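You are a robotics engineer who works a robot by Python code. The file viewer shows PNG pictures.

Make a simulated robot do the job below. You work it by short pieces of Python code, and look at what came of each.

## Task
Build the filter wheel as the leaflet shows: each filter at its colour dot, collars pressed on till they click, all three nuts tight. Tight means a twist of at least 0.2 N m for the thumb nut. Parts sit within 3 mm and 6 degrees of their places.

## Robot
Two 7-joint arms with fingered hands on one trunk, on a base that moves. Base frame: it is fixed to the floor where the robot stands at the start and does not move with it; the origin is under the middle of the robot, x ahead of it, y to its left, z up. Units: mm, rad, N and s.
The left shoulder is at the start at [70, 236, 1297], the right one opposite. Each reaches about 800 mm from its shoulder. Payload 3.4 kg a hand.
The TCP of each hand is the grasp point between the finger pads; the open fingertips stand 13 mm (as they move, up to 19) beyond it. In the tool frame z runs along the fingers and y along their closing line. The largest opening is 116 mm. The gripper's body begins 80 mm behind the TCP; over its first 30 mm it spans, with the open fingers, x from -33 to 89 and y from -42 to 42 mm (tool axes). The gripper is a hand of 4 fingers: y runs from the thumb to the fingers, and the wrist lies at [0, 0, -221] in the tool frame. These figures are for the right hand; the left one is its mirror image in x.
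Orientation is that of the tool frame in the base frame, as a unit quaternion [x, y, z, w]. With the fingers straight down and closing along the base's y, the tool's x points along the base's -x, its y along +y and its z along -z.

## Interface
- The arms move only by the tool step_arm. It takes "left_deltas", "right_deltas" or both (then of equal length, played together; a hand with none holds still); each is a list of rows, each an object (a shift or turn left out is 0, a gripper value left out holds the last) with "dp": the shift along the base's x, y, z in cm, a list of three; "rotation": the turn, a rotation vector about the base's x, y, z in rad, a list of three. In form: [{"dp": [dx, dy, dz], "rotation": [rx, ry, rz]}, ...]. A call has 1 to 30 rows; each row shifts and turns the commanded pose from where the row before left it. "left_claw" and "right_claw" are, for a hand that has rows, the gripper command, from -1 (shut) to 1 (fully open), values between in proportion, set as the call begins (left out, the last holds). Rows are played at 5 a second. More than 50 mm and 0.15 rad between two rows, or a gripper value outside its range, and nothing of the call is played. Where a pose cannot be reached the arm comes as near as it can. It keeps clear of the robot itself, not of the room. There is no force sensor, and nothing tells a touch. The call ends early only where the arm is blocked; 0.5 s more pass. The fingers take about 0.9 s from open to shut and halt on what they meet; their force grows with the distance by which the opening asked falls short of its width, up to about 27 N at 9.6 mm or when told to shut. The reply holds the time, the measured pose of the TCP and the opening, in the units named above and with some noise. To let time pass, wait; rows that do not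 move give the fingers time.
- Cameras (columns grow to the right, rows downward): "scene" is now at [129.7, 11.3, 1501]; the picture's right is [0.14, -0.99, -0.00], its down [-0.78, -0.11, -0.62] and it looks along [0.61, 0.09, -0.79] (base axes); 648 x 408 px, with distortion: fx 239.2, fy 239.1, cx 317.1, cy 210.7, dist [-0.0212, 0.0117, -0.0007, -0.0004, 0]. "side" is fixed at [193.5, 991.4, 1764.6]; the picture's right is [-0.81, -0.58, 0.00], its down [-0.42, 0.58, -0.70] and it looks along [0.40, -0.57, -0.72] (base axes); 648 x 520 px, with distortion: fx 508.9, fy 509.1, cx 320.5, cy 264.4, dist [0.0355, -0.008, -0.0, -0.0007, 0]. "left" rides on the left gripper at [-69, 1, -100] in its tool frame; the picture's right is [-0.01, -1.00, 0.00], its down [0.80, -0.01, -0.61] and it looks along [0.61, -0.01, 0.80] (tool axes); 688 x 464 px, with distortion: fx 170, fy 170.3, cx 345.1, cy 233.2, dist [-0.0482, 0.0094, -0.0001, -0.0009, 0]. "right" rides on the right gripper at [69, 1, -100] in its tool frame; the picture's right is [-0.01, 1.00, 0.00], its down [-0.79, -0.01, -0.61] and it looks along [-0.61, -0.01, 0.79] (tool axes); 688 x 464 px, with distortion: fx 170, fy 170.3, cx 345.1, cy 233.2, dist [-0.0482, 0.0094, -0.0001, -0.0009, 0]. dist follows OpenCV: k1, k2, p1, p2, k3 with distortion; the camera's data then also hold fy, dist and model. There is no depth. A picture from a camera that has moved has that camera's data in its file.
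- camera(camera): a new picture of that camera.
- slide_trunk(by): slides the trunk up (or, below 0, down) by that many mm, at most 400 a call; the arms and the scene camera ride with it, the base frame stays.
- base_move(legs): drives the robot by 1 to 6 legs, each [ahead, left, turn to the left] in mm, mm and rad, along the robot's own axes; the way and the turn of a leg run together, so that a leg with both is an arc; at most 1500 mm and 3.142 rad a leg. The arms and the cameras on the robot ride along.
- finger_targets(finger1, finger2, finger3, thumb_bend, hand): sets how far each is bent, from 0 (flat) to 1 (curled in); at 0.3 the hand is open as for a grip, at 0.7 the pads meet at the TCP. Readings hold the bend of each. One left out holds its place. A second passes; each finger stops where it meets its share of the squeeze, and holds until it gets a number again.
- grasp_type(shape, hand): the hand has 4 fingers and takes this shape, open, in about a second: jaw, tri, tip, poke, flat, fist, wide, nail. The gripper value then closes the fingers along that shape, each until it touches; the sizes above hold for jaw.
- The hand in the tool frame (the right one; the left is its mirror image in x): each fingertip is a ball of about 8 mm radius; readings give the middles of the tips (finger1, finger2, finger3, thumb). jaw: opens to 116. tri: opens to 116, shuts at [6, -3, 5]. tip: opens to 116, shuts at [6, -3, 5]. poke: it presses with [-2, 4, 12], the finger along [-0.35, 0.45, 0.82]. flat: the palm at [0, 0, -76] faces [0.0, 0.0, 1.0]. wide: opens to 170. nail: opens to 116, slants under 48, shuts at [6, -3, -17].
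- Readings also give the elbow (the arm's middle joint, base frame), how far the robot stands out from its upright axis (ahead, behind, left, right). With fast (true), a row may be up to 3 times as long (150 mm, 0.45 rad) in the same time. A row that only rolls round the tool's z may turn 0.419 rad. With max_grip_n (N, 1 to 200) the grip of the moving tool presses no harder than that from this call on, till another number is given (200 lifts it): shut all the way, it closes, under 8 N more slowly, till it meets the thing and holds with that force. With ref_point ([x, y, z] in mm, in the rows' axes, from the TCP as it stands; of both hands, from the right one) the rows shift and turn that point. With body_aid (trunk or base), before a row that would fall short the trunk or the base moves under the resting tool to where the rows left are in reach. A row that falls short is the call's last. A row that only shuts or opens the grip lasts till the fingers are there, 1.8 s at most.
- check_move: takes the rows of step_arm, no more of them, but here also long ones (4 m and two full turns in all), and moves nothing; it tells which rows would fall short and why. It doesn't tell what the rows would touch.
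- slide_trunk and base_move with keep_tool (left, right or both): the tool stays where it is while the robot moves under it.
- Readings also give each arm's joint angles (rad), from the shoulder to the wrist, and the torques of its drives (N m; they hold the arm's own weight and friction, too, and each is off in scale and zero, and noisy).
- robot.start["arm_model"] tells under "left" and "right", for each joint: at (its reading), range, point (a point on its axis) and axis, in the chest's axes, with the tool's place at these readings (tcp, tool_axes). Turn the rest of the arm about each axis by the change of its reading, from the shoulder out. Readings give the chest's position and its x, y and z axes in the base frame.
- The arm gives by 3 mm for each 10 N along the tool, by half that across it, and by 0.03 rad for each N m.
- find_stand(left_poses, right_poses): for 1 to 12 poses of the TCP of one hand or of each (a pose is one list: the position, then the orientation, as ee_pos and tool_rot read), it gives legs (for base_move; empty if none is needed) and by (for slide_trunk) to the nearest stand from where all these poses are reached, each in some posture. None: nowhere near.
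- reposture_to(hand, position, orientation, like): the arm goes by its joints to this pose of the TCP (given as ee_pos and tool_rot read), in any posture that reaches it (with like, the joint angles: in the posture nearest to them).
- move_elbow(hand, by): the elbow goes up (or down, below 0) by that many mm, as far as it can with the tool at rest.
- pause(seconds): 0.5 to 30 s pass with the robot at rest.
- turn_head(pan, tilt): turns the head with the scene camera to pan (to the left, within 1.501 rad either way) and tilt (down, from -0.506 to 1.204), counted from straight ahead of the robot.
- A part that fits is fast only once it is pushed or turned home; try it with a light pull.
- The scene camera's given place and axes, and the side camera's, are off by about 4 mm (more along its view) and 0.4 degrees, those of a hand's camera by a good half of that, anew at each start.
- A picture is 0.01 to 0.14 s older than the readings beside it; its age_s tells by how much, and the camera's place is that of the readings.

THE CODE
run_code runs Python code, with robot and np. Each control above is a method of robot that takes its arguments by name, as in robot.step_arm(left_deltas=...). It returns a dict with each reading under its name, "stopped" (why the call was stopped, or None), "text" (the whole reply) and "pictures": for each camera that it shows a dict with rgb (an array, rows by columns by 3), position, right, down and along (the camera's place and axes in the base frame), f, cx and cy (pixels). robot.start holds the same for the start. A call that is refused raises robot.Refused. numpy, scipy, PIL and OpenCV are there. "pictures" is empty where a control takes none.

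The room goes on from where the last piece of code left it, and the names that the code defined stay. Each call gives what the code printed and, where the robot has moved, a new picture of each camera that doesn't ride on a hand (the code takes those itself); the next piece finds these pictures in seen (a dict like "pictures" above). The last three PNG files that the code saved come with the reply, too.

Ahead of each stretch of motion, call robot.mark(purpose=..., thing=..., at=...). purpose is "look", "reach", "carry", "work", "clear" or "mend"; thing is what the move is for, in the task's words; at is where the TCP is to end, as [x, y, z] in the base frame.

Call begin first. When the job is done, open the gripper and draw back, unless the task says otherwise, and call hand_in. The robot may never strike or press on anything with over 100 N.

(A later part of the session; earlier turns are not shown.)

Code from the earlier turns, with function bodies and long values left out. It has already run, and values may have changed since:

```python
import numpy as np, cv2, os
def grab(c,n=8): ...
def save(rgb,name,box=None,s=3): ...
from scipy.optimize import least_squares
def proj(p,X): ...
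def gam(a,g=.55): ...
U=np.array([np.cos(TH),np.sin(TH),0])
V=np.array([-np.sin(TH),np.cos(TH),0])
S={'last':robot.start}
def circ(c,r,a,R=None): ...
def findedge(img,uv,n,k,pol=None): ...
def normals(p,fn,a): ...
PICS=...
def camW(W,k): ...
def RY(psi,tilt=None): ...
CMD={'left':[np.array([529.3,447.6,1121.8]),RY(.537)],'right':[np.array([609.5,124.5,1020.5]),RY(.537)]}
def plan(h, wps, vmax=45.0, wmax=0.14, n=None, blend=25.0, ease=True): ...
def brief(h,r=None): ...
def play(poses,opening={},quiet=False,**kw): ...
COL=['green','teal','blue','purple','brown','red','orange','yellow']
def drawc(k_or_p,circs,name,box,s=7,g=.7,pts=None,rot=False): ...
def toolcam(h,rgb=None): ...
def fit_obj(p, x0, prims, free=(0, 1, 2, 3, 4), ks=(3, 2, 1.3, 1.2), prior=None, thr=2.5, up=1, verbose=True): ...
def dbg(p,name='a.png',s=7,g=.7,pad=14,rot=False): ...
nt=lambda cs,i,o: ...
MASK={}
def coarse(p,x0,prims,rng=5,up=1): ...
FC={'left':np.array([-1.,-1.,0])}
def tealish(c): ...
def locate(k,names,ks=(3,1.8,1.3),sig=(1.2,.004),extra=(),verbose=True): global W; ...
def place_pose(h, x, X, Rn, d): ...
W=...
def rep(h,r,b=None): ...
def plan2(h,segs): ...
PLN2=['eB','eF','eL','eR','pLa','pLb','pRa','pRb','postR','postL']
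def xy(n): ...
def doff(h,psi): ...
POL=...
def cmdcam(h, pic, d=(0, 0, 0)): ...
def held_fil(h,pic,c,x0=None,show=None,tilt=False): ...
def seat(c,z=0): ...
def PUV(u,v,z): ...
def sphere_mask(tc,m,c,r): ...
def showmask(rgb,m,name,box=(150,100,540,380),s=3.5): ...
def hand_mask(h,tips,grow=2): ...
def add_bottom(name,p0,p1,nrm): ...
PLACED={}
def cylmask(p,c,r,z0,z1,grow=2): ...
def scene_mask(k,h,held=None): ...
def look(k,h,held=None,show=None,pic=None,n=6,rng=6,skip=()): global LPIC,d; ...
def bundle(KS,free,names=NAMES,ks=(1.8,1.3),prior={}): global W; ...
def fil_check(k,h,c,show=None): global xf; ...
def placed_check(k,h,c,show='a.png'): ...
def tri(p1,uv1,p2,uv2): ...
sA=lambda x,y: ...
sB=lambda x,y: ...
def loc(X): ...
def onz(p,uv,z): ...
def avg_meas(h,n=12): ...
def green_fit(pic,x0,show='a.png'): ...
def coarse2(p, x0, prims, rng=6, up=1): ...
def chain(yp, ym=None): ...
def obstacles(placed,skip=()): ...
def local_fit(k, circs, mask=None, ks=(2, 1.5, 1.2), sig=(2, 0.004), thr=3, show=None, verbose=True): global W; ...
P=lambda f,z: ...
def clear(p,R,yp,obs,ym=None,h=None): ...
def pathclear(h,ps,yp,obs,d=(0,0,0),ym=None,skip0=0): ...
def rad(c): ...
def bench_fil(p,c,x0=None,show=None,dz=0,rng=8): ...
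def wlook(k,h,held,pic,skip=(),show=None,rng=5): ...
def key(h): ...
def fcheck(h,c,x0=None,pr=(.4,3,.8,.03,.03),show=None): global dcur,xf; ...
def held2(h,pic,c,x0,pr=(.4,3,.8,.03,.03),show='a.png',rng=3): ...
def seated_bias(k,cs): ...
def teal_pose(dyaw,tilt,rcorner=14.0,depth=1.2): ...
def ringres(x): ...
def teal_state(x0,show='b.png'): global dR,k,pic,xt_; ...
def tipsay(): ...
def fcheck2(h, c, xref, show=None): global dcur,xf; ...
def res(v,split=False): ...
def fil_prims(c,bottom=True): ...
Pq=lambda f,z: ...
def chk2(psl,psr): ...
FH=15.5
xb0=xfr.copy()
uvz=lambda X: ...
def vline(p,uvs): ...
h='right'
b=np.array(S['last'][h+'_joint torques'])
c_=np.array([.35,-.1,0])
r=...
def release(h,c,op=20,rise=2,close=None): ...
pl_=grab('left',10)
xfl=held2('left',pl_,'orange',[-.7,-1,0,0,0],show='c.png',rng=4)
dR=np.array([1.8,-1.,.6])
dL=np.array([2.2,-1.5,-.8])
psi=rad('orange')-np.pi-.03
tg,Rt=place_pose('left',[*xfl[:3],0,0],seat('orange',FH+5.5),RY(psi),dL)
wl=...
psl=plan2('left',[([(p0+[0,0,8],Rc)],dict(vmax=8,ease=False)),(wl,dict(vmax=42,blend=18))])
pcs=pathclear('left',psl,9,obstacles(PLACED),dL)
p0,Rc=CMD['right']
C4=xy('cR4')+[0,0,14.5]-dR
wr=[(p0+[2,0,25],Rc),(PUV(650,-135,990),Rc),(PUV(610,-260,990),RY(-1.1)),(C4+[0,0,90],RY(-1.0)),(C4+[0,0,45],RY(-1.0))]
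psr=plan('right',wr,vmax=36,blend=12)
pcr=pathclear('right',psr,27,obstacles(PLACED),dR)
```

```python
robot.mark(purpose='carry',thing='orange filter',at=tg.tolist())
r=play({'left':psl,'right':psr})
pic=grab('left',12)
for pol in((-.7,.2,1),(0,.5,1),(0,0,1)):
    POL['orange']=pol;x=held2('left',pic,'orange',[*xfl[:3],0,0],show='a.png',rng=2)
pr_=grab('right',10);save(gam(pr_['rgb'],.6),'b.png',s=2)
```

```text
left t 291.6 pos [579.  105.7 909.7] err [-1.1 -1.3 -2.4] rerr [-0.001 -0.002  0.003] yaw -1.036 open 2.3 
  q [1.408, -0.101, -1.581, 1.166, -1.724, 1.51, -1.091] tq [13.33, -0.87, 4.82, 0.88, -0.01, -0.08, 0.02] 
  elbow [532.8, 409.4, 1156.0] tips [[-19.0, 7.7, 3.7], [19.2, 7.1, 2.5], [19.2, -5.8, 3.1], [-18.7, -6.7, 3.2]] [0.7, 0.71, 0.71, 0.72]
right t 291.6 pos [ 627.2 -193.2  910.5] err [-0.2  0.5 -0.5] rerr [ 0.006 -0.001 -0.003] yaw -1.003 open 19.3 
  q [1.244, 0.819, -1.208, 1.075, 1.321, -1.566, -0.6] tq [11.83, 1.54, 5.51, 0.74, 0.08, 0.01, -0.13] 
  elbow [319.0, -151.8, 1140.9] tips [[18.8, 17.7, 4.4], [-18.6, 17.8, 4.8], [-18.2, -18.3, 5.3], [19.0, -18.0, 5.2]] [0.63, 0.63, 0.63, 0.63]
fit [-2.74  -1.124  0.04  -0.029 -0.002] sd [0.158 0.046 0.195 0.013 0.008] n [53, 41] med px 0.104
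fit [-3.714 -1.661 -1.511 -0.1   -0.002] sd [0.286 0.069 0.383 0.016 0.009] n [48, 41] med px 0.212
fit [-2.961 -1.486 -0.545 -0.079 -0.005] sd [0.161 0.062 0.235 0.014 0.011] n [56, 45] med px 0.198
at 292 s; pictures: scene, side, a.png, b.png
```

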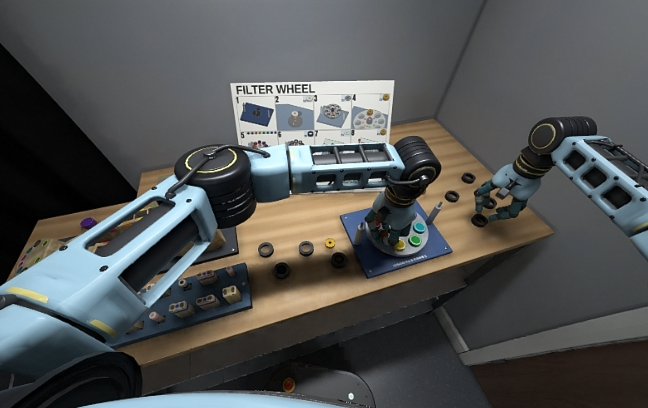

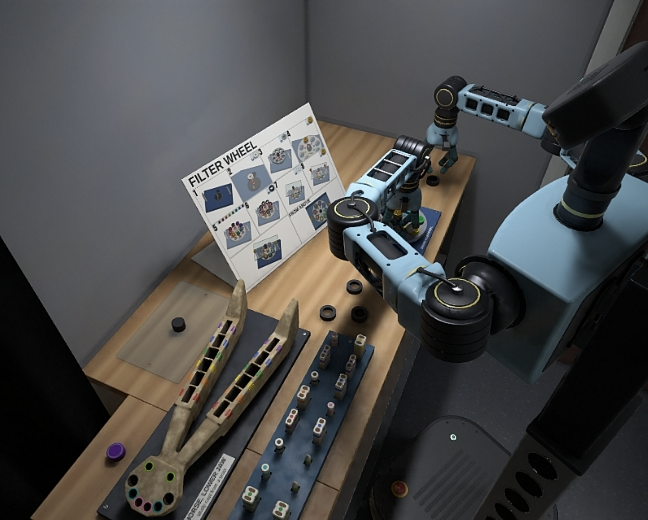

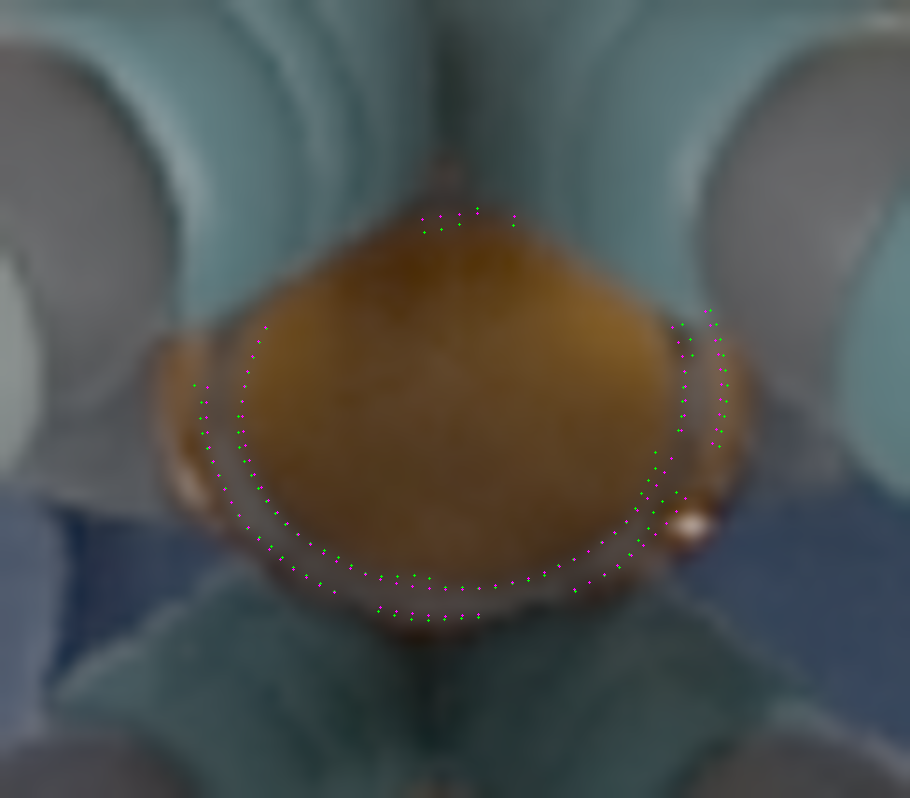

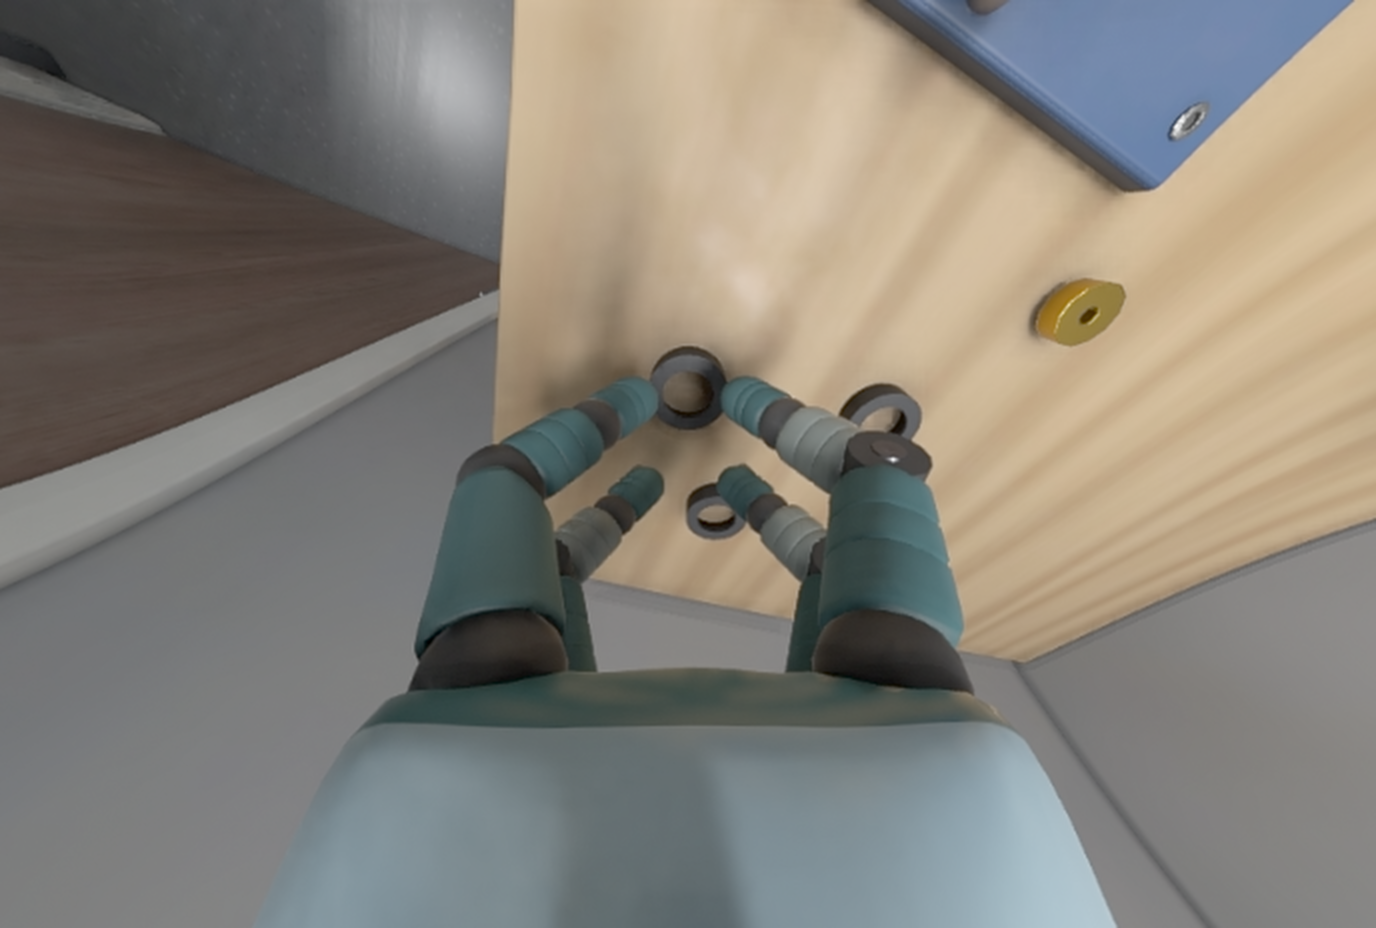

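```python
POL['orange']=(-.7,.2,1);xo0=np.array([-2.7,-1.12,0,0,0])
o=fcheck2('left','orange',xo0,'a.png')
h='left';p0,Rc=CMD[h];far=-np.array([np.cos(psi),np.sin(psi),0]);c_=(-np.array([o[0],o[1],0])+.1*far)*.85
r=play({h:[(p0+c_+[0,0,-1.2],Rc),(p0+c_+[0,0,-(o[2]-2.4)],Rc),(p0+c_+[0,0,-(o[2]-1.6)],Rc)]},quiet=True)
o=fcheck2('left','orange',xo0)
```

```text
shift in grip [-0.06  0.1 ]
l38 n [ 0.2103 -1.0991  0.4696 -0.003  -0.0026  0.0022] sd [0.0754 0.1235 0.0933 0.0012 0.0005 0.0005] pts 328 rms 0.228
 tool in plate [-21.17  53.06  48.41] true-cmd [ 1.76 -1.82 -0.97] rot [ 0.0008 -0.0014 -0.0022]
l38 n [ 0.117  -0.8111  0.4576 -0.0014 -0.005   0.0065] sd [0.1321 0.1625 0.1332 0.0016 0.0008 0.0008] pts 255 rms 0.136
 tool in plate [-20.87  53.22  48.48] true-cmd [ 2.02 -1.6  -0.9 ] rot [-0.001  -0.0016 -0.007 ]
==> orange bottom [ 0.24 -0.7   5.38] top [ 0.22 -0.68 20.88]
shift in grip [-0.05  0.06]
l39 n [ 0.1368 -0.4983 -0.5103 -0.0014 -0.003   0.0038] sd [0.0731 0.1167 0.0905 0.0011 0.0005 0.0005] pts 321 rms 0.219
 tool in plate [-21.59  53.79  44.94] true-cmd [ 1.44 -1.86 -0.66] rot [ 0.0005 -0.0012 -0.0028]
l39 n [ 0.0592 -0.3323 -0.5982 -0.0009 -0.0052  0.0077] sd [0.1276 0.1587 0.1279 0.0016 0.0008 0.0008] pts 254 rms 0.118
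 tool in plate [-21.3   53.92  45.08] true-cmd [ 1.7  -1.67 -0.52] rot [-0.0002 -0.0011 -0.0072]
==> orange bottom [-0.37 -0.1   1.97] top [-0.38 -0.1  17.47]
at 293 s; pictures: scene, side, a.png
```

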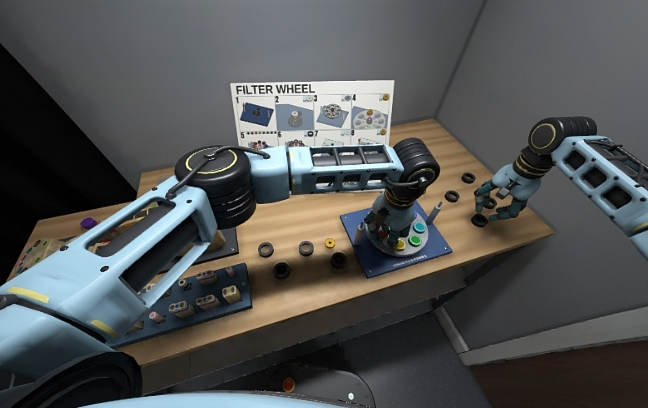

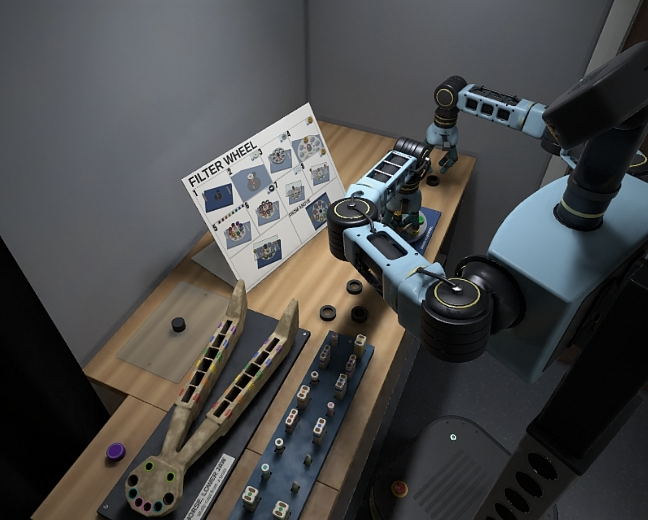

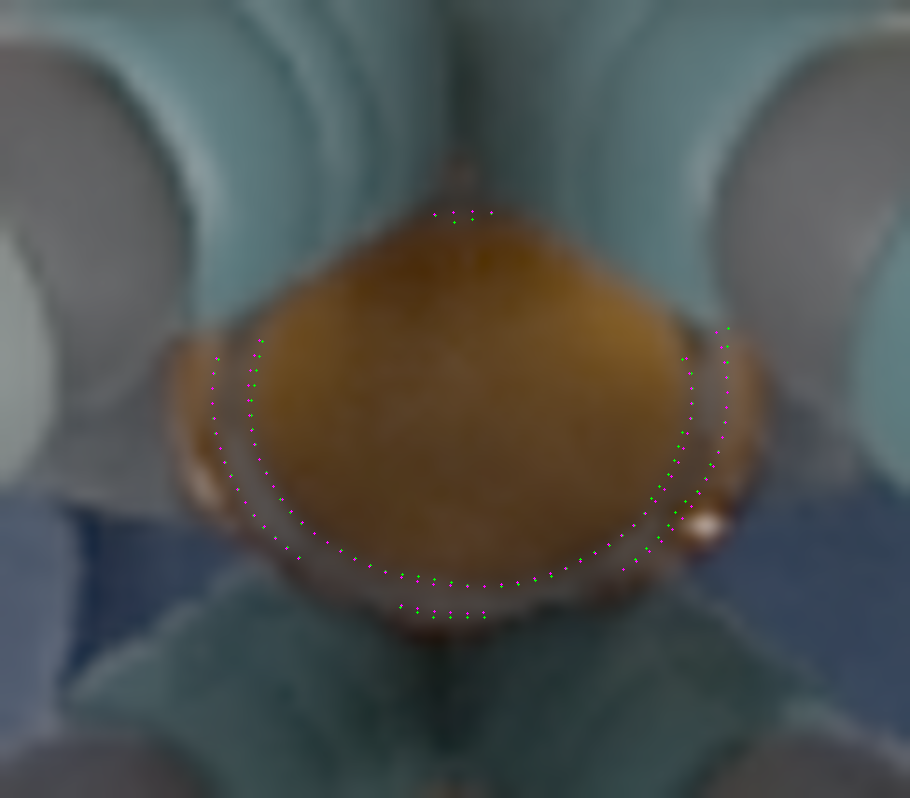

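```python
p0,Rc=CMD[h];b=np.array(S['last'][h+'_joint torques']);c_=np.array([.2,.1,0])
r=play({h:[(p0+c_+[0,0,-1.2],Rc),(p0+c_+[0,0,-2.6],Rc),(p0+c_+[0,0,-3.9],Rc),(p0+c_+[0,0,-4.9],Rc)]},quiet=True);rep(h,r,b)
o=fcheck2('left','orange',xo0,'a.png')
```

```text
t 293.7 open 2.3 tips [[-19.0, 7.7, 3.7], [19.2, 7.1, 2.5], [19.2, -5.8, 3.1], [-18.7, -6.7, 3.2]] [0.7, 0.71, 0.71, 0.72] [ 0.4 -0.3 -0.1]
shift in grip [0.03 0.04]
l40 n [ 0.2213  0.7656 -0.2849  0.     -0.0041  0.0034] sd [0.072  0.1105 0.0799 0.0011 0.0005 0.0005] pts 316 rms 0.22
 tool in plate [-20.95  53.87  40.29] true-cmd [ 1.86 -1.75 -0.42] rot [ 0.0011 -0.0007 -0.0033]
l40 n [ 0.1479  0.9899 -0.3663  0.0011 -0.0061  0.0069] sd [0.1179 0.1555 0.1257 0.0017 0.0008 0.0007] pts 252 rms 0.122
 tool in plate [-20.69  53.99  40.42] true-cmd [ 2.09 -1.58 -0.28] rot [-0.0001 -0.0007 -0.0073]
==> orange bottom [ 0.15  0.15 -2.69] top [ 0.14  0.15 12.81]
at 294 s; pictures: scene, side, a.png
```

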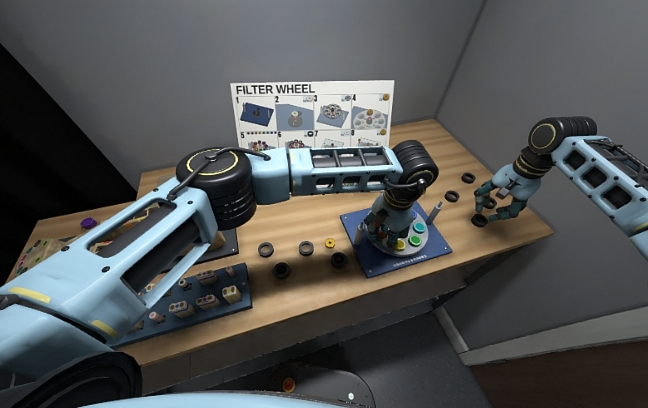

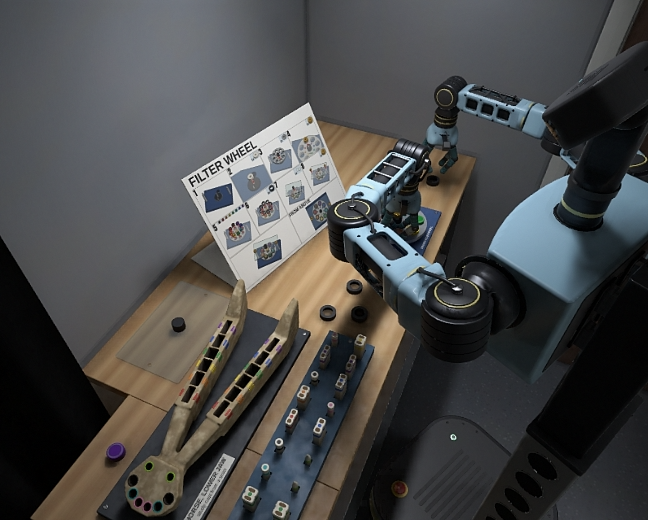

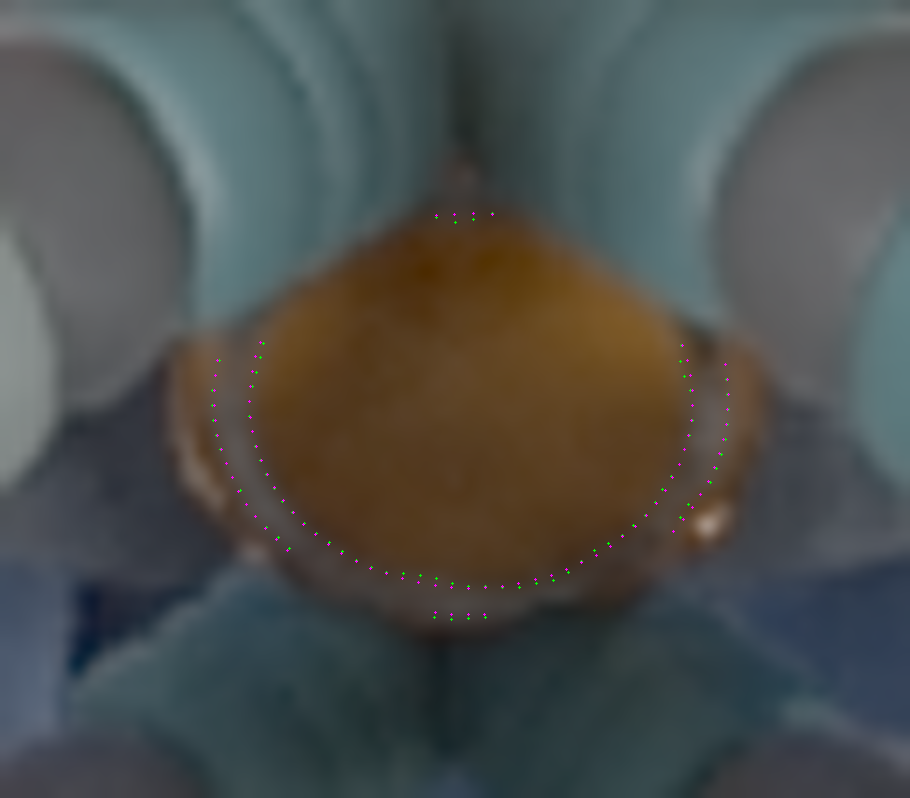

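```python
release('left','orange',op=18,rise=3)
pr_=grab('right',12);save(gam(pr_['rgb'],.5),'b.png',box=(315,160,375,225),s=16)
save(gam(PICS['l32'][1]['rgb'],.4),'c.png',box=(10,90,130,215),s=9)
```

```text
t 295.4 open 18.4 tips [[-19.3, 17.3, 4.9], [18.7, 18.0, 5.6], [19.1, -17.1, 4.7], [-19.1, -17.4, 4.4]] [0.64, 0.63, 0.64, 0.64] 
l41 n [-0.1684  0.3024 -0.8017 -0.0011 -0.0054  0.006 ] sd [0.077  0.0853 0.0564 0.0007 0.0006 0.0005] pts 353 rms 0.244
 tool in plate [-20.73  53.52  43.15] true-cmd [ 2.14 -2.05 -0.55] rot [ 0.0011 -0.0024 -0.0055]
l41 n [-0.425   0.5243 -0.8643  0.     -0.0065  0.0108] sd [0.1243 0.1631 0.1321 0.0017 0.0008 0.0007] pts 258 rms 0.117
 tool in plate [-20.41  53.66  43.26] true-cmd [ 2.43 -1.85 -0.44] rot [-0.0008 -0.0013 -0.01  ]
fit [582.473 105.155 899.482   0.007  -0.013] sd [0.103 0.169 0.315 0.01  0.01 ] n [75, 68] med px 0.156
==> orange top [-0.3   0.57  9.13] tilt [ 0.007 -0.013] on axis [ 0.03  0.02 10.17]
at 296 s; pictures: scene, side, a.png, b.png, c.png
```

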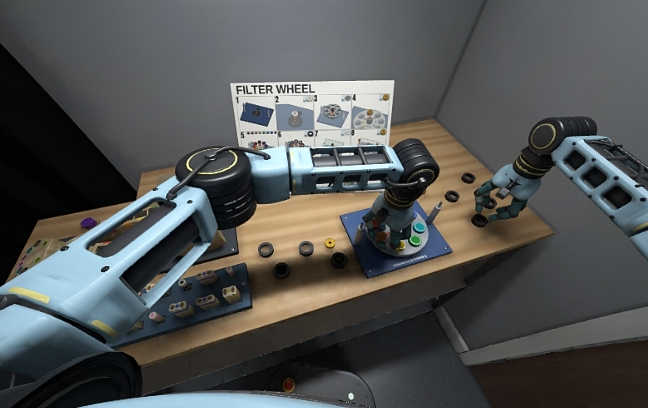

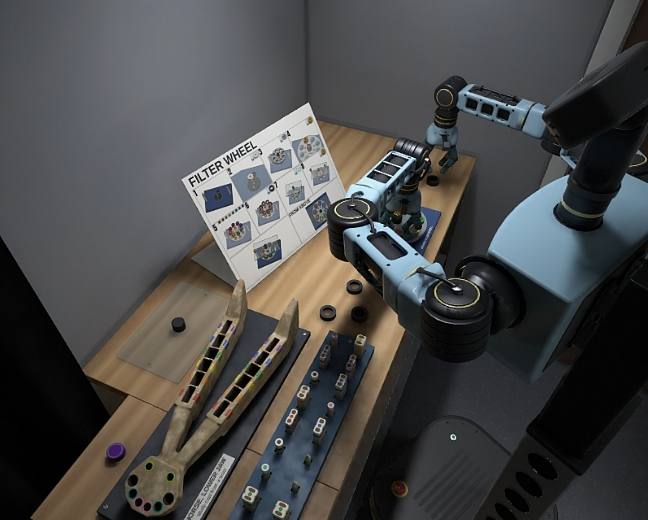

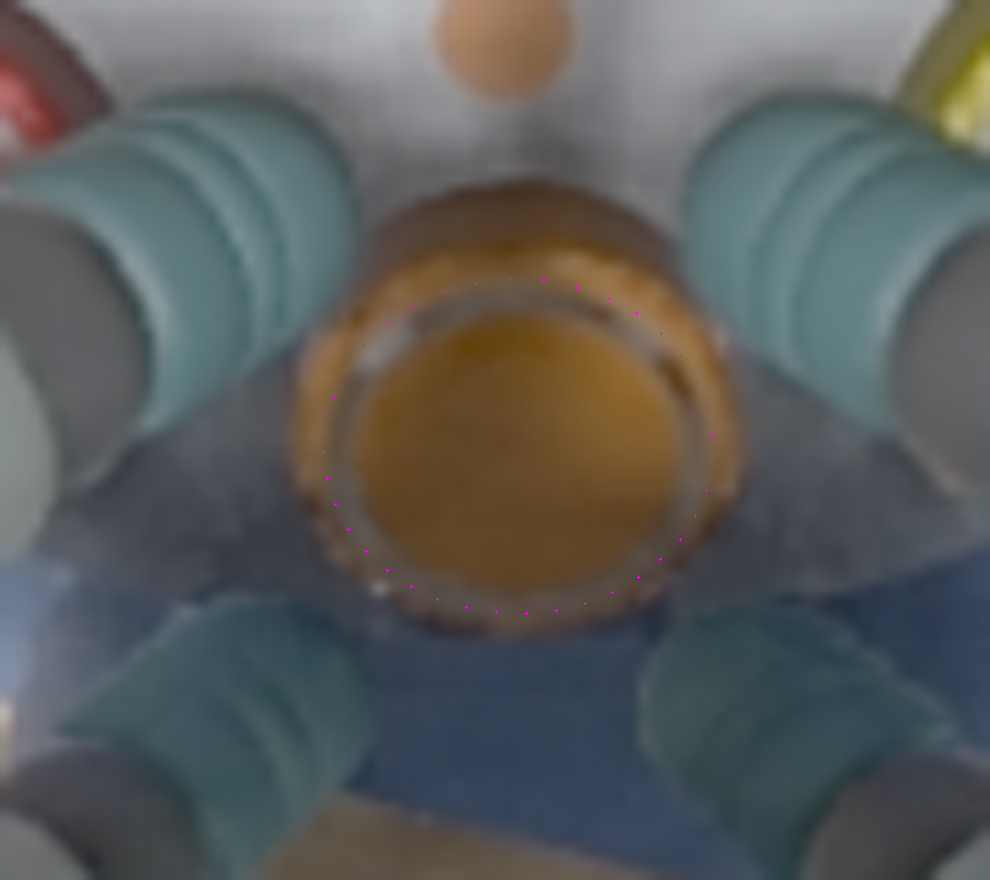

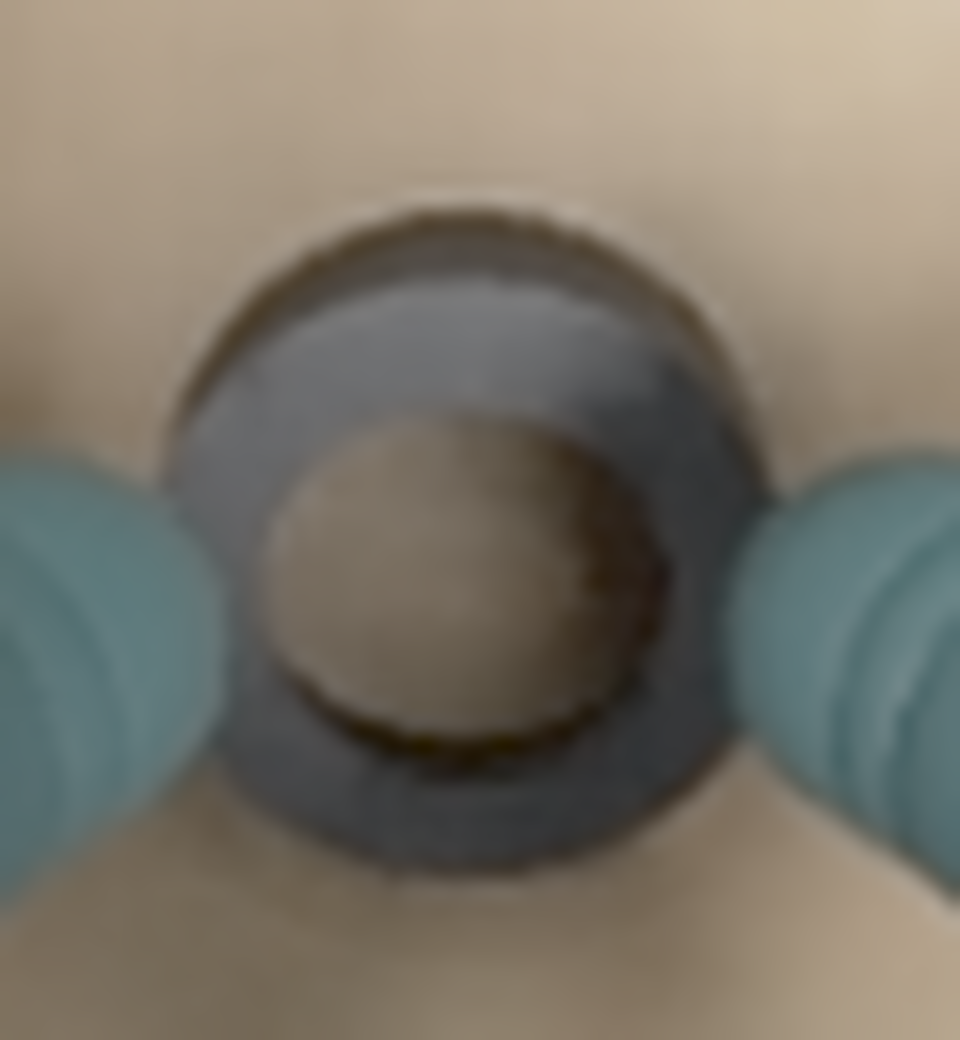

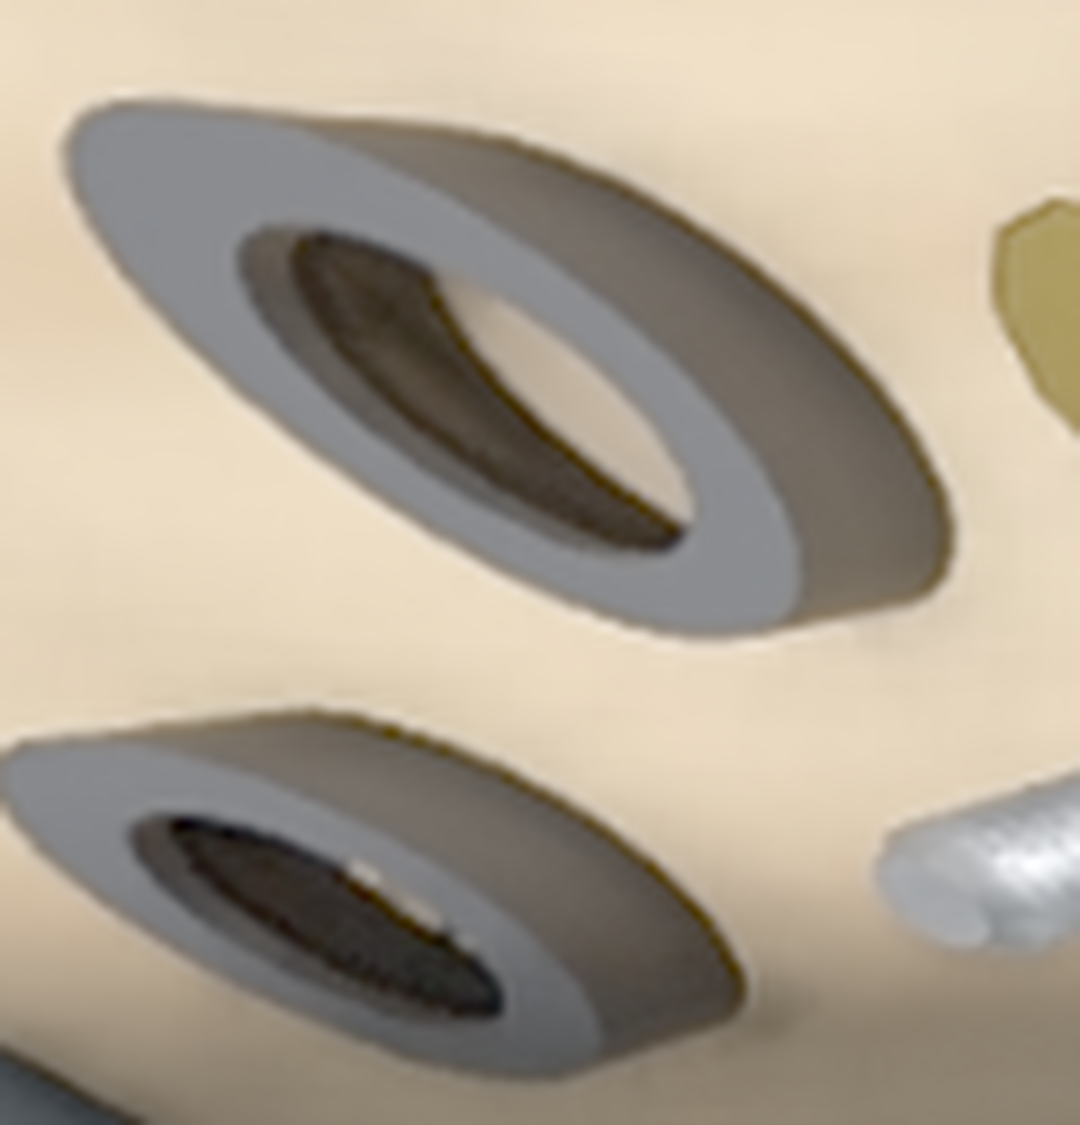

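```python
def col_fit_multi(obsv,v0,iters=(2.5,1.5,1.2)):
    cs_=list(obsv);v=np.array(list(v0)+[q for c in cs_ for q in xy(c)[:2]],float)
    def geo(v,c,j):
        i=cs_.index(c);ro,ri,H,lip,rb=v[:5];x_,y_=v[5+2*i:7+2*i];z=W['zt']
        return [((x_,y_,z+H),ro),((x_,y_,z+H),ri),((x_,y_,z),ro),((x_,y_,z+H-lip),ri),((x_,y_,z),rb)][j]
    for kk in iters:
        ED=[]
        for c,ks_ in obsv.items():
            for k_ in ks_:
                p=camW(W,k_);img=np.asarray(p['rgb'],np.float32);cp=p['position']
                for j in range(5):
                    ctr,r_=geo(v,c,j);ctr=np.array(ctr);a=np.linspace(0,6.283,70,endpoint=False);fn=lambda b:circ(ctr,r_,b);uv,n=normals(p,fn,a);e,st,i,o=findedge(img,uv,n,kk if j<3 else min(kk,1.3))
                    dd=(cp-ctr)[:2];cs=(fn(a)-ctr)[:,:2]@dd/np.linalg.norm(dd)/r_
                    ok=(st>3)&(uv[:,1]>4)&(uv[:,0]>4)&(uv[:,0]<683)&~tealish(i)&~tealish(o);ok&=~MASK[k_][np.clip(uv[:,1].astype(int),0,463),np.clip(uv[:,0].astype(int),0,687)]
                    if j==2: ok&=cs>.4
                    if j==3: ok&=cs<-.7
                    if j==4:
                        X=fn(a);zt=geo(v,c,1)[0][2];Y=X+(cp-X)*((zt-X[:,2])/(cp[2]-X[:,2]))[:,None];ok&=(cs<-.5)&(np.linalg.norm(Y[:,:2]-ctr[:2],axis=1)<v[1]-1.2)
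                    if ok.sum()>2: ED.append((c,k_,j,a[ok],e[ok],n[ok]))
        def res(v): return [((proj(camW(W,k_),circ(*geo(v,c,j),a))-e)*n).sum(1) for c,k_,j,a,e,n in ED]
        s=least_squares(lambda v:np.concatenate(res(v)),v,loss='cauchy',f_scale=.3);v=s.x
    print(v.round(2));print([(c,k_,j,len(r_),round(float(r_.mean()),2),round(float(r_.std()),2)) for (c,k_,j,*_),r_ in zip(ED,res(v))]);return v
for k_ in('l32','l34'): locate(k_,PLN2+['bB','bF','bL','bR','rim']+[f'dot_{c}' for c in COL],ks=(1.5,),verbose=False)
v=col_fit_multi({'cL2':['l32','l34'],'cL3':['l32','l34'],'cR4':['r16','r25','r12'],'cR1':['r25','r12']},[18.9,11.8,12.3,2.5,15.3])
```

```text
[  18.96   11.86   12.82    2.38   15.4   590.24  292.57  536.38  355.65  628.55 -194.51  721.91 -158.04]
[('cL2', 'l32', 0, 70, -0.04, 0.19), ('cL2', 'l32', 1, 70, -0.07, 0.22), ('cL2', 'l32', 2, 26, 0.0, 0.09), ('cL2', 'l32', 3, 18, 0.02, 0.05), ('cL2', 'l32', 4, 14, -0.03, 0.13), ('cL2', 'l34', 0, 69, -0.03, 0.21), ('cL2', 'l34', 1, 70, -0.06, 0.2), ('cL2', 'l34', 2, 26, -0.06, 0.06), ('cL2', 'l34', 3, 18, 0.05, 0.06), ('cL2', 'l34', 4, 14, 0.01, 0.05), ('cL3', 'l32', 0, 70, 0.01, 0.22), ('cL3', 'l32', 1, 67, 0.1, 0.29), ('cL3', 'l32', 2, 26, -0.04, 0.08), ('cL3', 'l32', 3, 17, -0.05, 0.11), ('cL3', 'l32', 4, 5, -0.03, 0.09), ('cL3', 'l34', 0, 58, -0.04, 0.14), ('cL3', 'l34', 1, 70, 0.13, 0.24), ('cL3', 'l34', 2, 26, -0.07, 0.07), ('cL3', 'l34', 3, 17, -0.03, 0.11), ('cL3', 'l34', 4, 3, 0.04, 0.06), ('cR4', 'r16', 0, 60, 0.03, 0.21), ('cR4', 'r16', 1, 68, 0.02, 0.14), ('cR4', 'r16', 2, 21, 0.07, 0.06), ('cR4', 'r16', 3, 6, -1.09, 0.05), ('cR4', 'r16', 4, 18, -0.09, 0.07), ('cR4', 'r25', 0, 6, 0.59, 0.09), ('cR4', 'r25', 2, 7, 0.47, 0.11), ('cR1', 'r25', 0, 38, 0.22, 0.36), ('cR1', 'r25', 1, 36, 0.26, 0.3),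 ('cR1', 'r25', 2, 18, 0.04, 0.21), ('cR1', 'r25', 3, 7, -0.9, 0.13), ('cR1', 'r25', 4, 9, 0.24, 0.06), ('cR1', 'r12', 0, 69, -0.02, 0.25), ('cR1', 'r12', 1, 56, 0.13, 0.19), ('cR1', 'r12', 2, 26, 0.07, 0.09), ('cR1', 'r12', 3, 8, 0.22, 0.26)]
at 296 s; pictures: none, as the robot has not moved
```

```python
CR,CI,CH=18.96,11.9,12.7
for c,i in(('cL2',5),('cL3',7),('cR4',9),('cR1',11)): W[c+'_x'],W[c+'_y']=v[i:i+2]
def col_prims(bottom=True): return [(0,CR,nt,None),(0,CI,nt,None)]+([(-CH,CR,lambda cs,i,o:(cs>.45)&nt(cs,i,o),None)] if bottom else [])
def bench_col(h,name,dz,show='a.png',pic=None):
    pic=grab(h,8) if pic is None else pic;p=cmdcam(h,pic);x0=[*(xy(name)+[0,0,CH-dz]),0,0]
    x=fit_obj(p,coarse(p,x0,col_prims(),8),col_prims(),free=(0,1),ks=(2,1.5,1.2))
    if show: dbg(p,show,s=12,g=.6)
    print(name,'from cmd',(x[:3]-CMD[h][0]).round(2),'from map',(x[:2]-xy(name)[:2]).round(2));return x
xc=bench_col('right','cR4',.3)
W['purple_x'],W['purple_y']=723.9,880.2
p0,Rc=CMD['left'];Pp=np.array([724.6,881.2,869.3])
wl=[(p0+[0,0,25],Rc),(PUV(565,20,990),Rc),(PUV(620,300,1045),RY(-1.)),(PUV(790,620,1030),RY(-1.)),(Pp+[-6,-4,115],RY(-1.)),(Pp+[0,0,42],RY(-1.))]
psl=plan('left',wl,vmax=46,blend=20);print(pathclear('left',psl,20,obstacles(PLACED),dL)[:7],len(psl))
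psr=plan('right',[(np.array([xc[0],xc[1],xc[2]+1.3]),None)],vmax=10);psr=[CMD['right']]*2+psr
chk2(psl+[(Pp,RY(-1.))],psr)
```

```text
fit [ 626.344 -193.776  864.516    0.       0.   ] sd [0.04  0.036] n [68, 62, 33] med px 0.115
cR4 from cmd [ -1.08  -0.1  -46.5 ] from map [-2.2   0.73]
[(0.8, 'yellow'), (3.6, 'studL'), (18.3, 'studL'), (29.8, 'studL'), (47.5, 'studL'), (80.4, 'studL'), (116.6, 'studL')] 23
every row is in reach
left fingertips at the last pose, as now bent (base frame): [[749.0, 872.0, 863.0], [729.0, 905.0, 863.0], [700.0, 886.0, 863.0], [720.0, 854.0, 863.0]]
right fingertips at the last pose, as now bent (base frame): [[631.0, -168.0, 861.0], [651.0, -200.0, 861.0], [621.0, -219.0, 861.0], [600.0, -187.0, 861.0]]
at 296 s; pictures: scene, side, a.png
```

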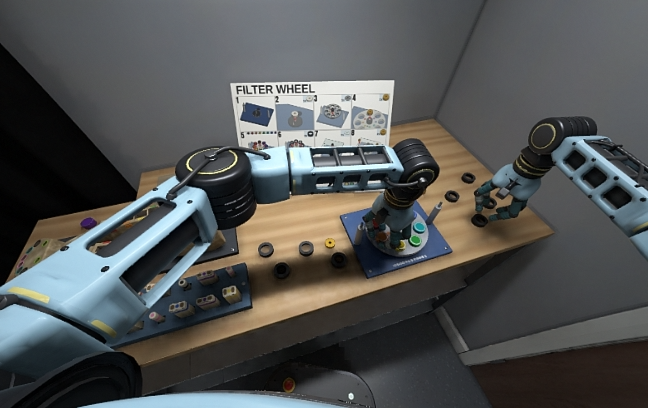

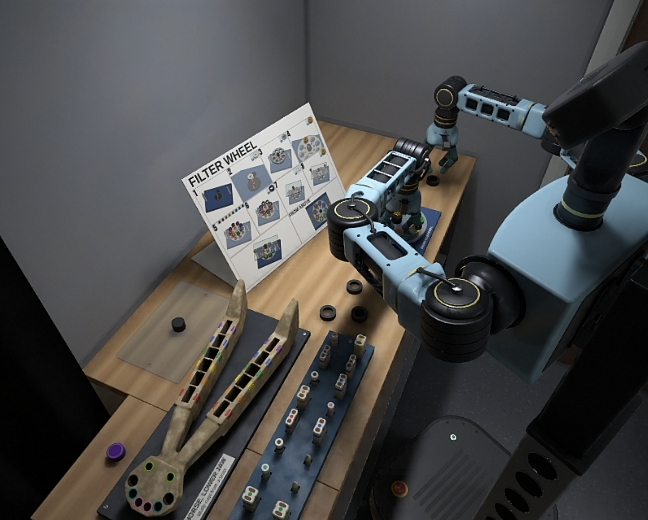

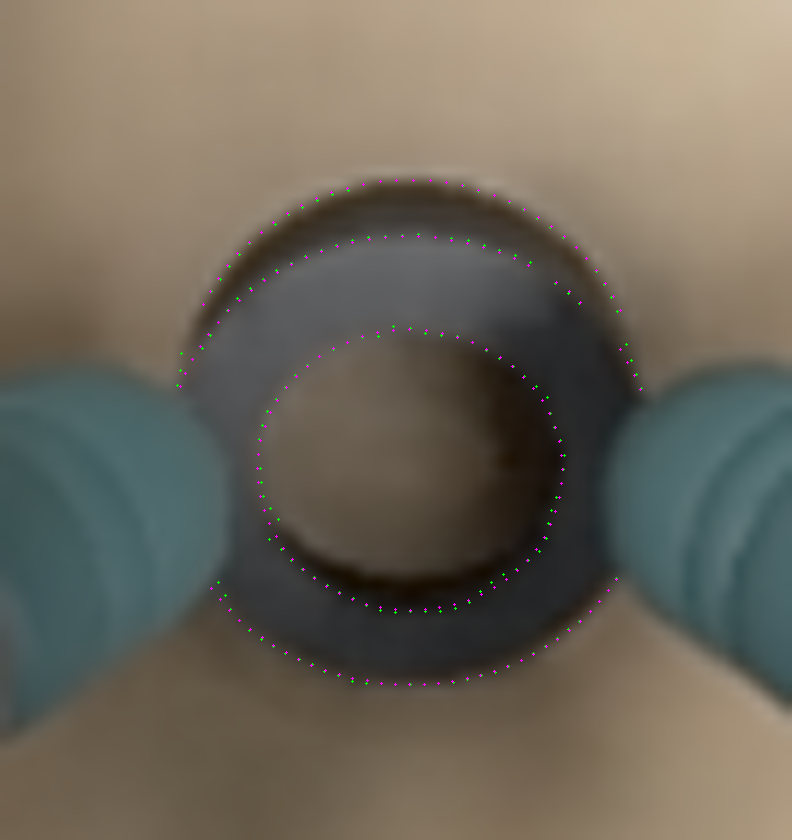

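```python
robot.mark(purpose='reach',thing='purple filter',at=Pp.tolist())
r=play({'left':psl,'right':psr},{'right':38})
pl_=grab('left',10);p=cmdcam('left',pl_);POL['purple']=(-.3,1,-.6)
xp_=fit_obj(p,coarse2(p,[*(xy('purple')+[0,0,FH+1]),0,0],fil_prims('purple'),8),fil_prims('purple'),free=(0,1),ks=(1.5,1.2),thr=1.5);dbg(p,'a.png',s=12,g=.5);print(xp_[:3]-CMD['left'][0])
save(gam(pl_['rgb'],.6),'b.png',s=2)
pr_=grab('right',10);tc=toolcam('right',pr_['rgb'])
xcr=fit_obj(tc,coarse(tc,[*(FC['right']+[0,0,1.3]),0,0],col_prims(),4,-1),col_prims(),up=-1,free=(0,1,2),ks=(1.5,1.2));dbg(tc,'c.png',s=12,g=.5);print(xcr[:3]-FC['right'])
```

```text
left t 301.7 pos [724.6 878.8 910.9] err [-0.  -2.4 -0.4] rerr [-0.001 -0.002  0.001] yaw -0.999 open 17.5 
  q [1.278, 1.283, -1.393, 0.696, -1.543, 1.438, -2.918] tq [8.42, 3.17, 3.26, -0.5, 0.01, -0.1, 0.04] 
  elbow [448.9, 748.8, 1172.8] tips [[-19.3, 17.3, 4.9], [19.9, 16.9, 5.7], [19.1, -17.1, 4.7], [-19.1, -17.4, 4.4]] [0.64, 0.63, 0.64, 0.64]
right t 301.7 pos [ 625.8 -193.1  866.6] err [-0.5  0.7  0.8] rerr [ 0.004 -0.002 -0.003] yaw -1.003 open 37.1 
  q [1.171, 0.787, -1.211, 1.009, 1.302, -1.477, -0.632] tq [12.2, 2.11, 5.18, 0.84, -0.02, 0.08, -0.17] 
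  elbow [322.9, -148.7, 1125.5] tips [[18.8, 27.4, 4.9], [-18.5, 27.1, 5.2], [-18.7, -26.8, 4.7], [19.3, -27.5, 4.9]] [0.57, 0.57, 0.57, 0.57]
fit [721.938 881.567 868.616   0.      0.   ] sd [0.044 0.037] n [59, 44, 25] med px 0.103
[ -2.66169083   0.36686714 -42.68435907]
fit [-2.313  1.146  1.781  0.     0.   ] sd [0.064 0.025 0.105] n [130, 74, 42] med px 0.112
[0.38692376 0.44625195 0.88055779]
at 302 s; pictures: scene, side, a.png, b.png, c.png
```

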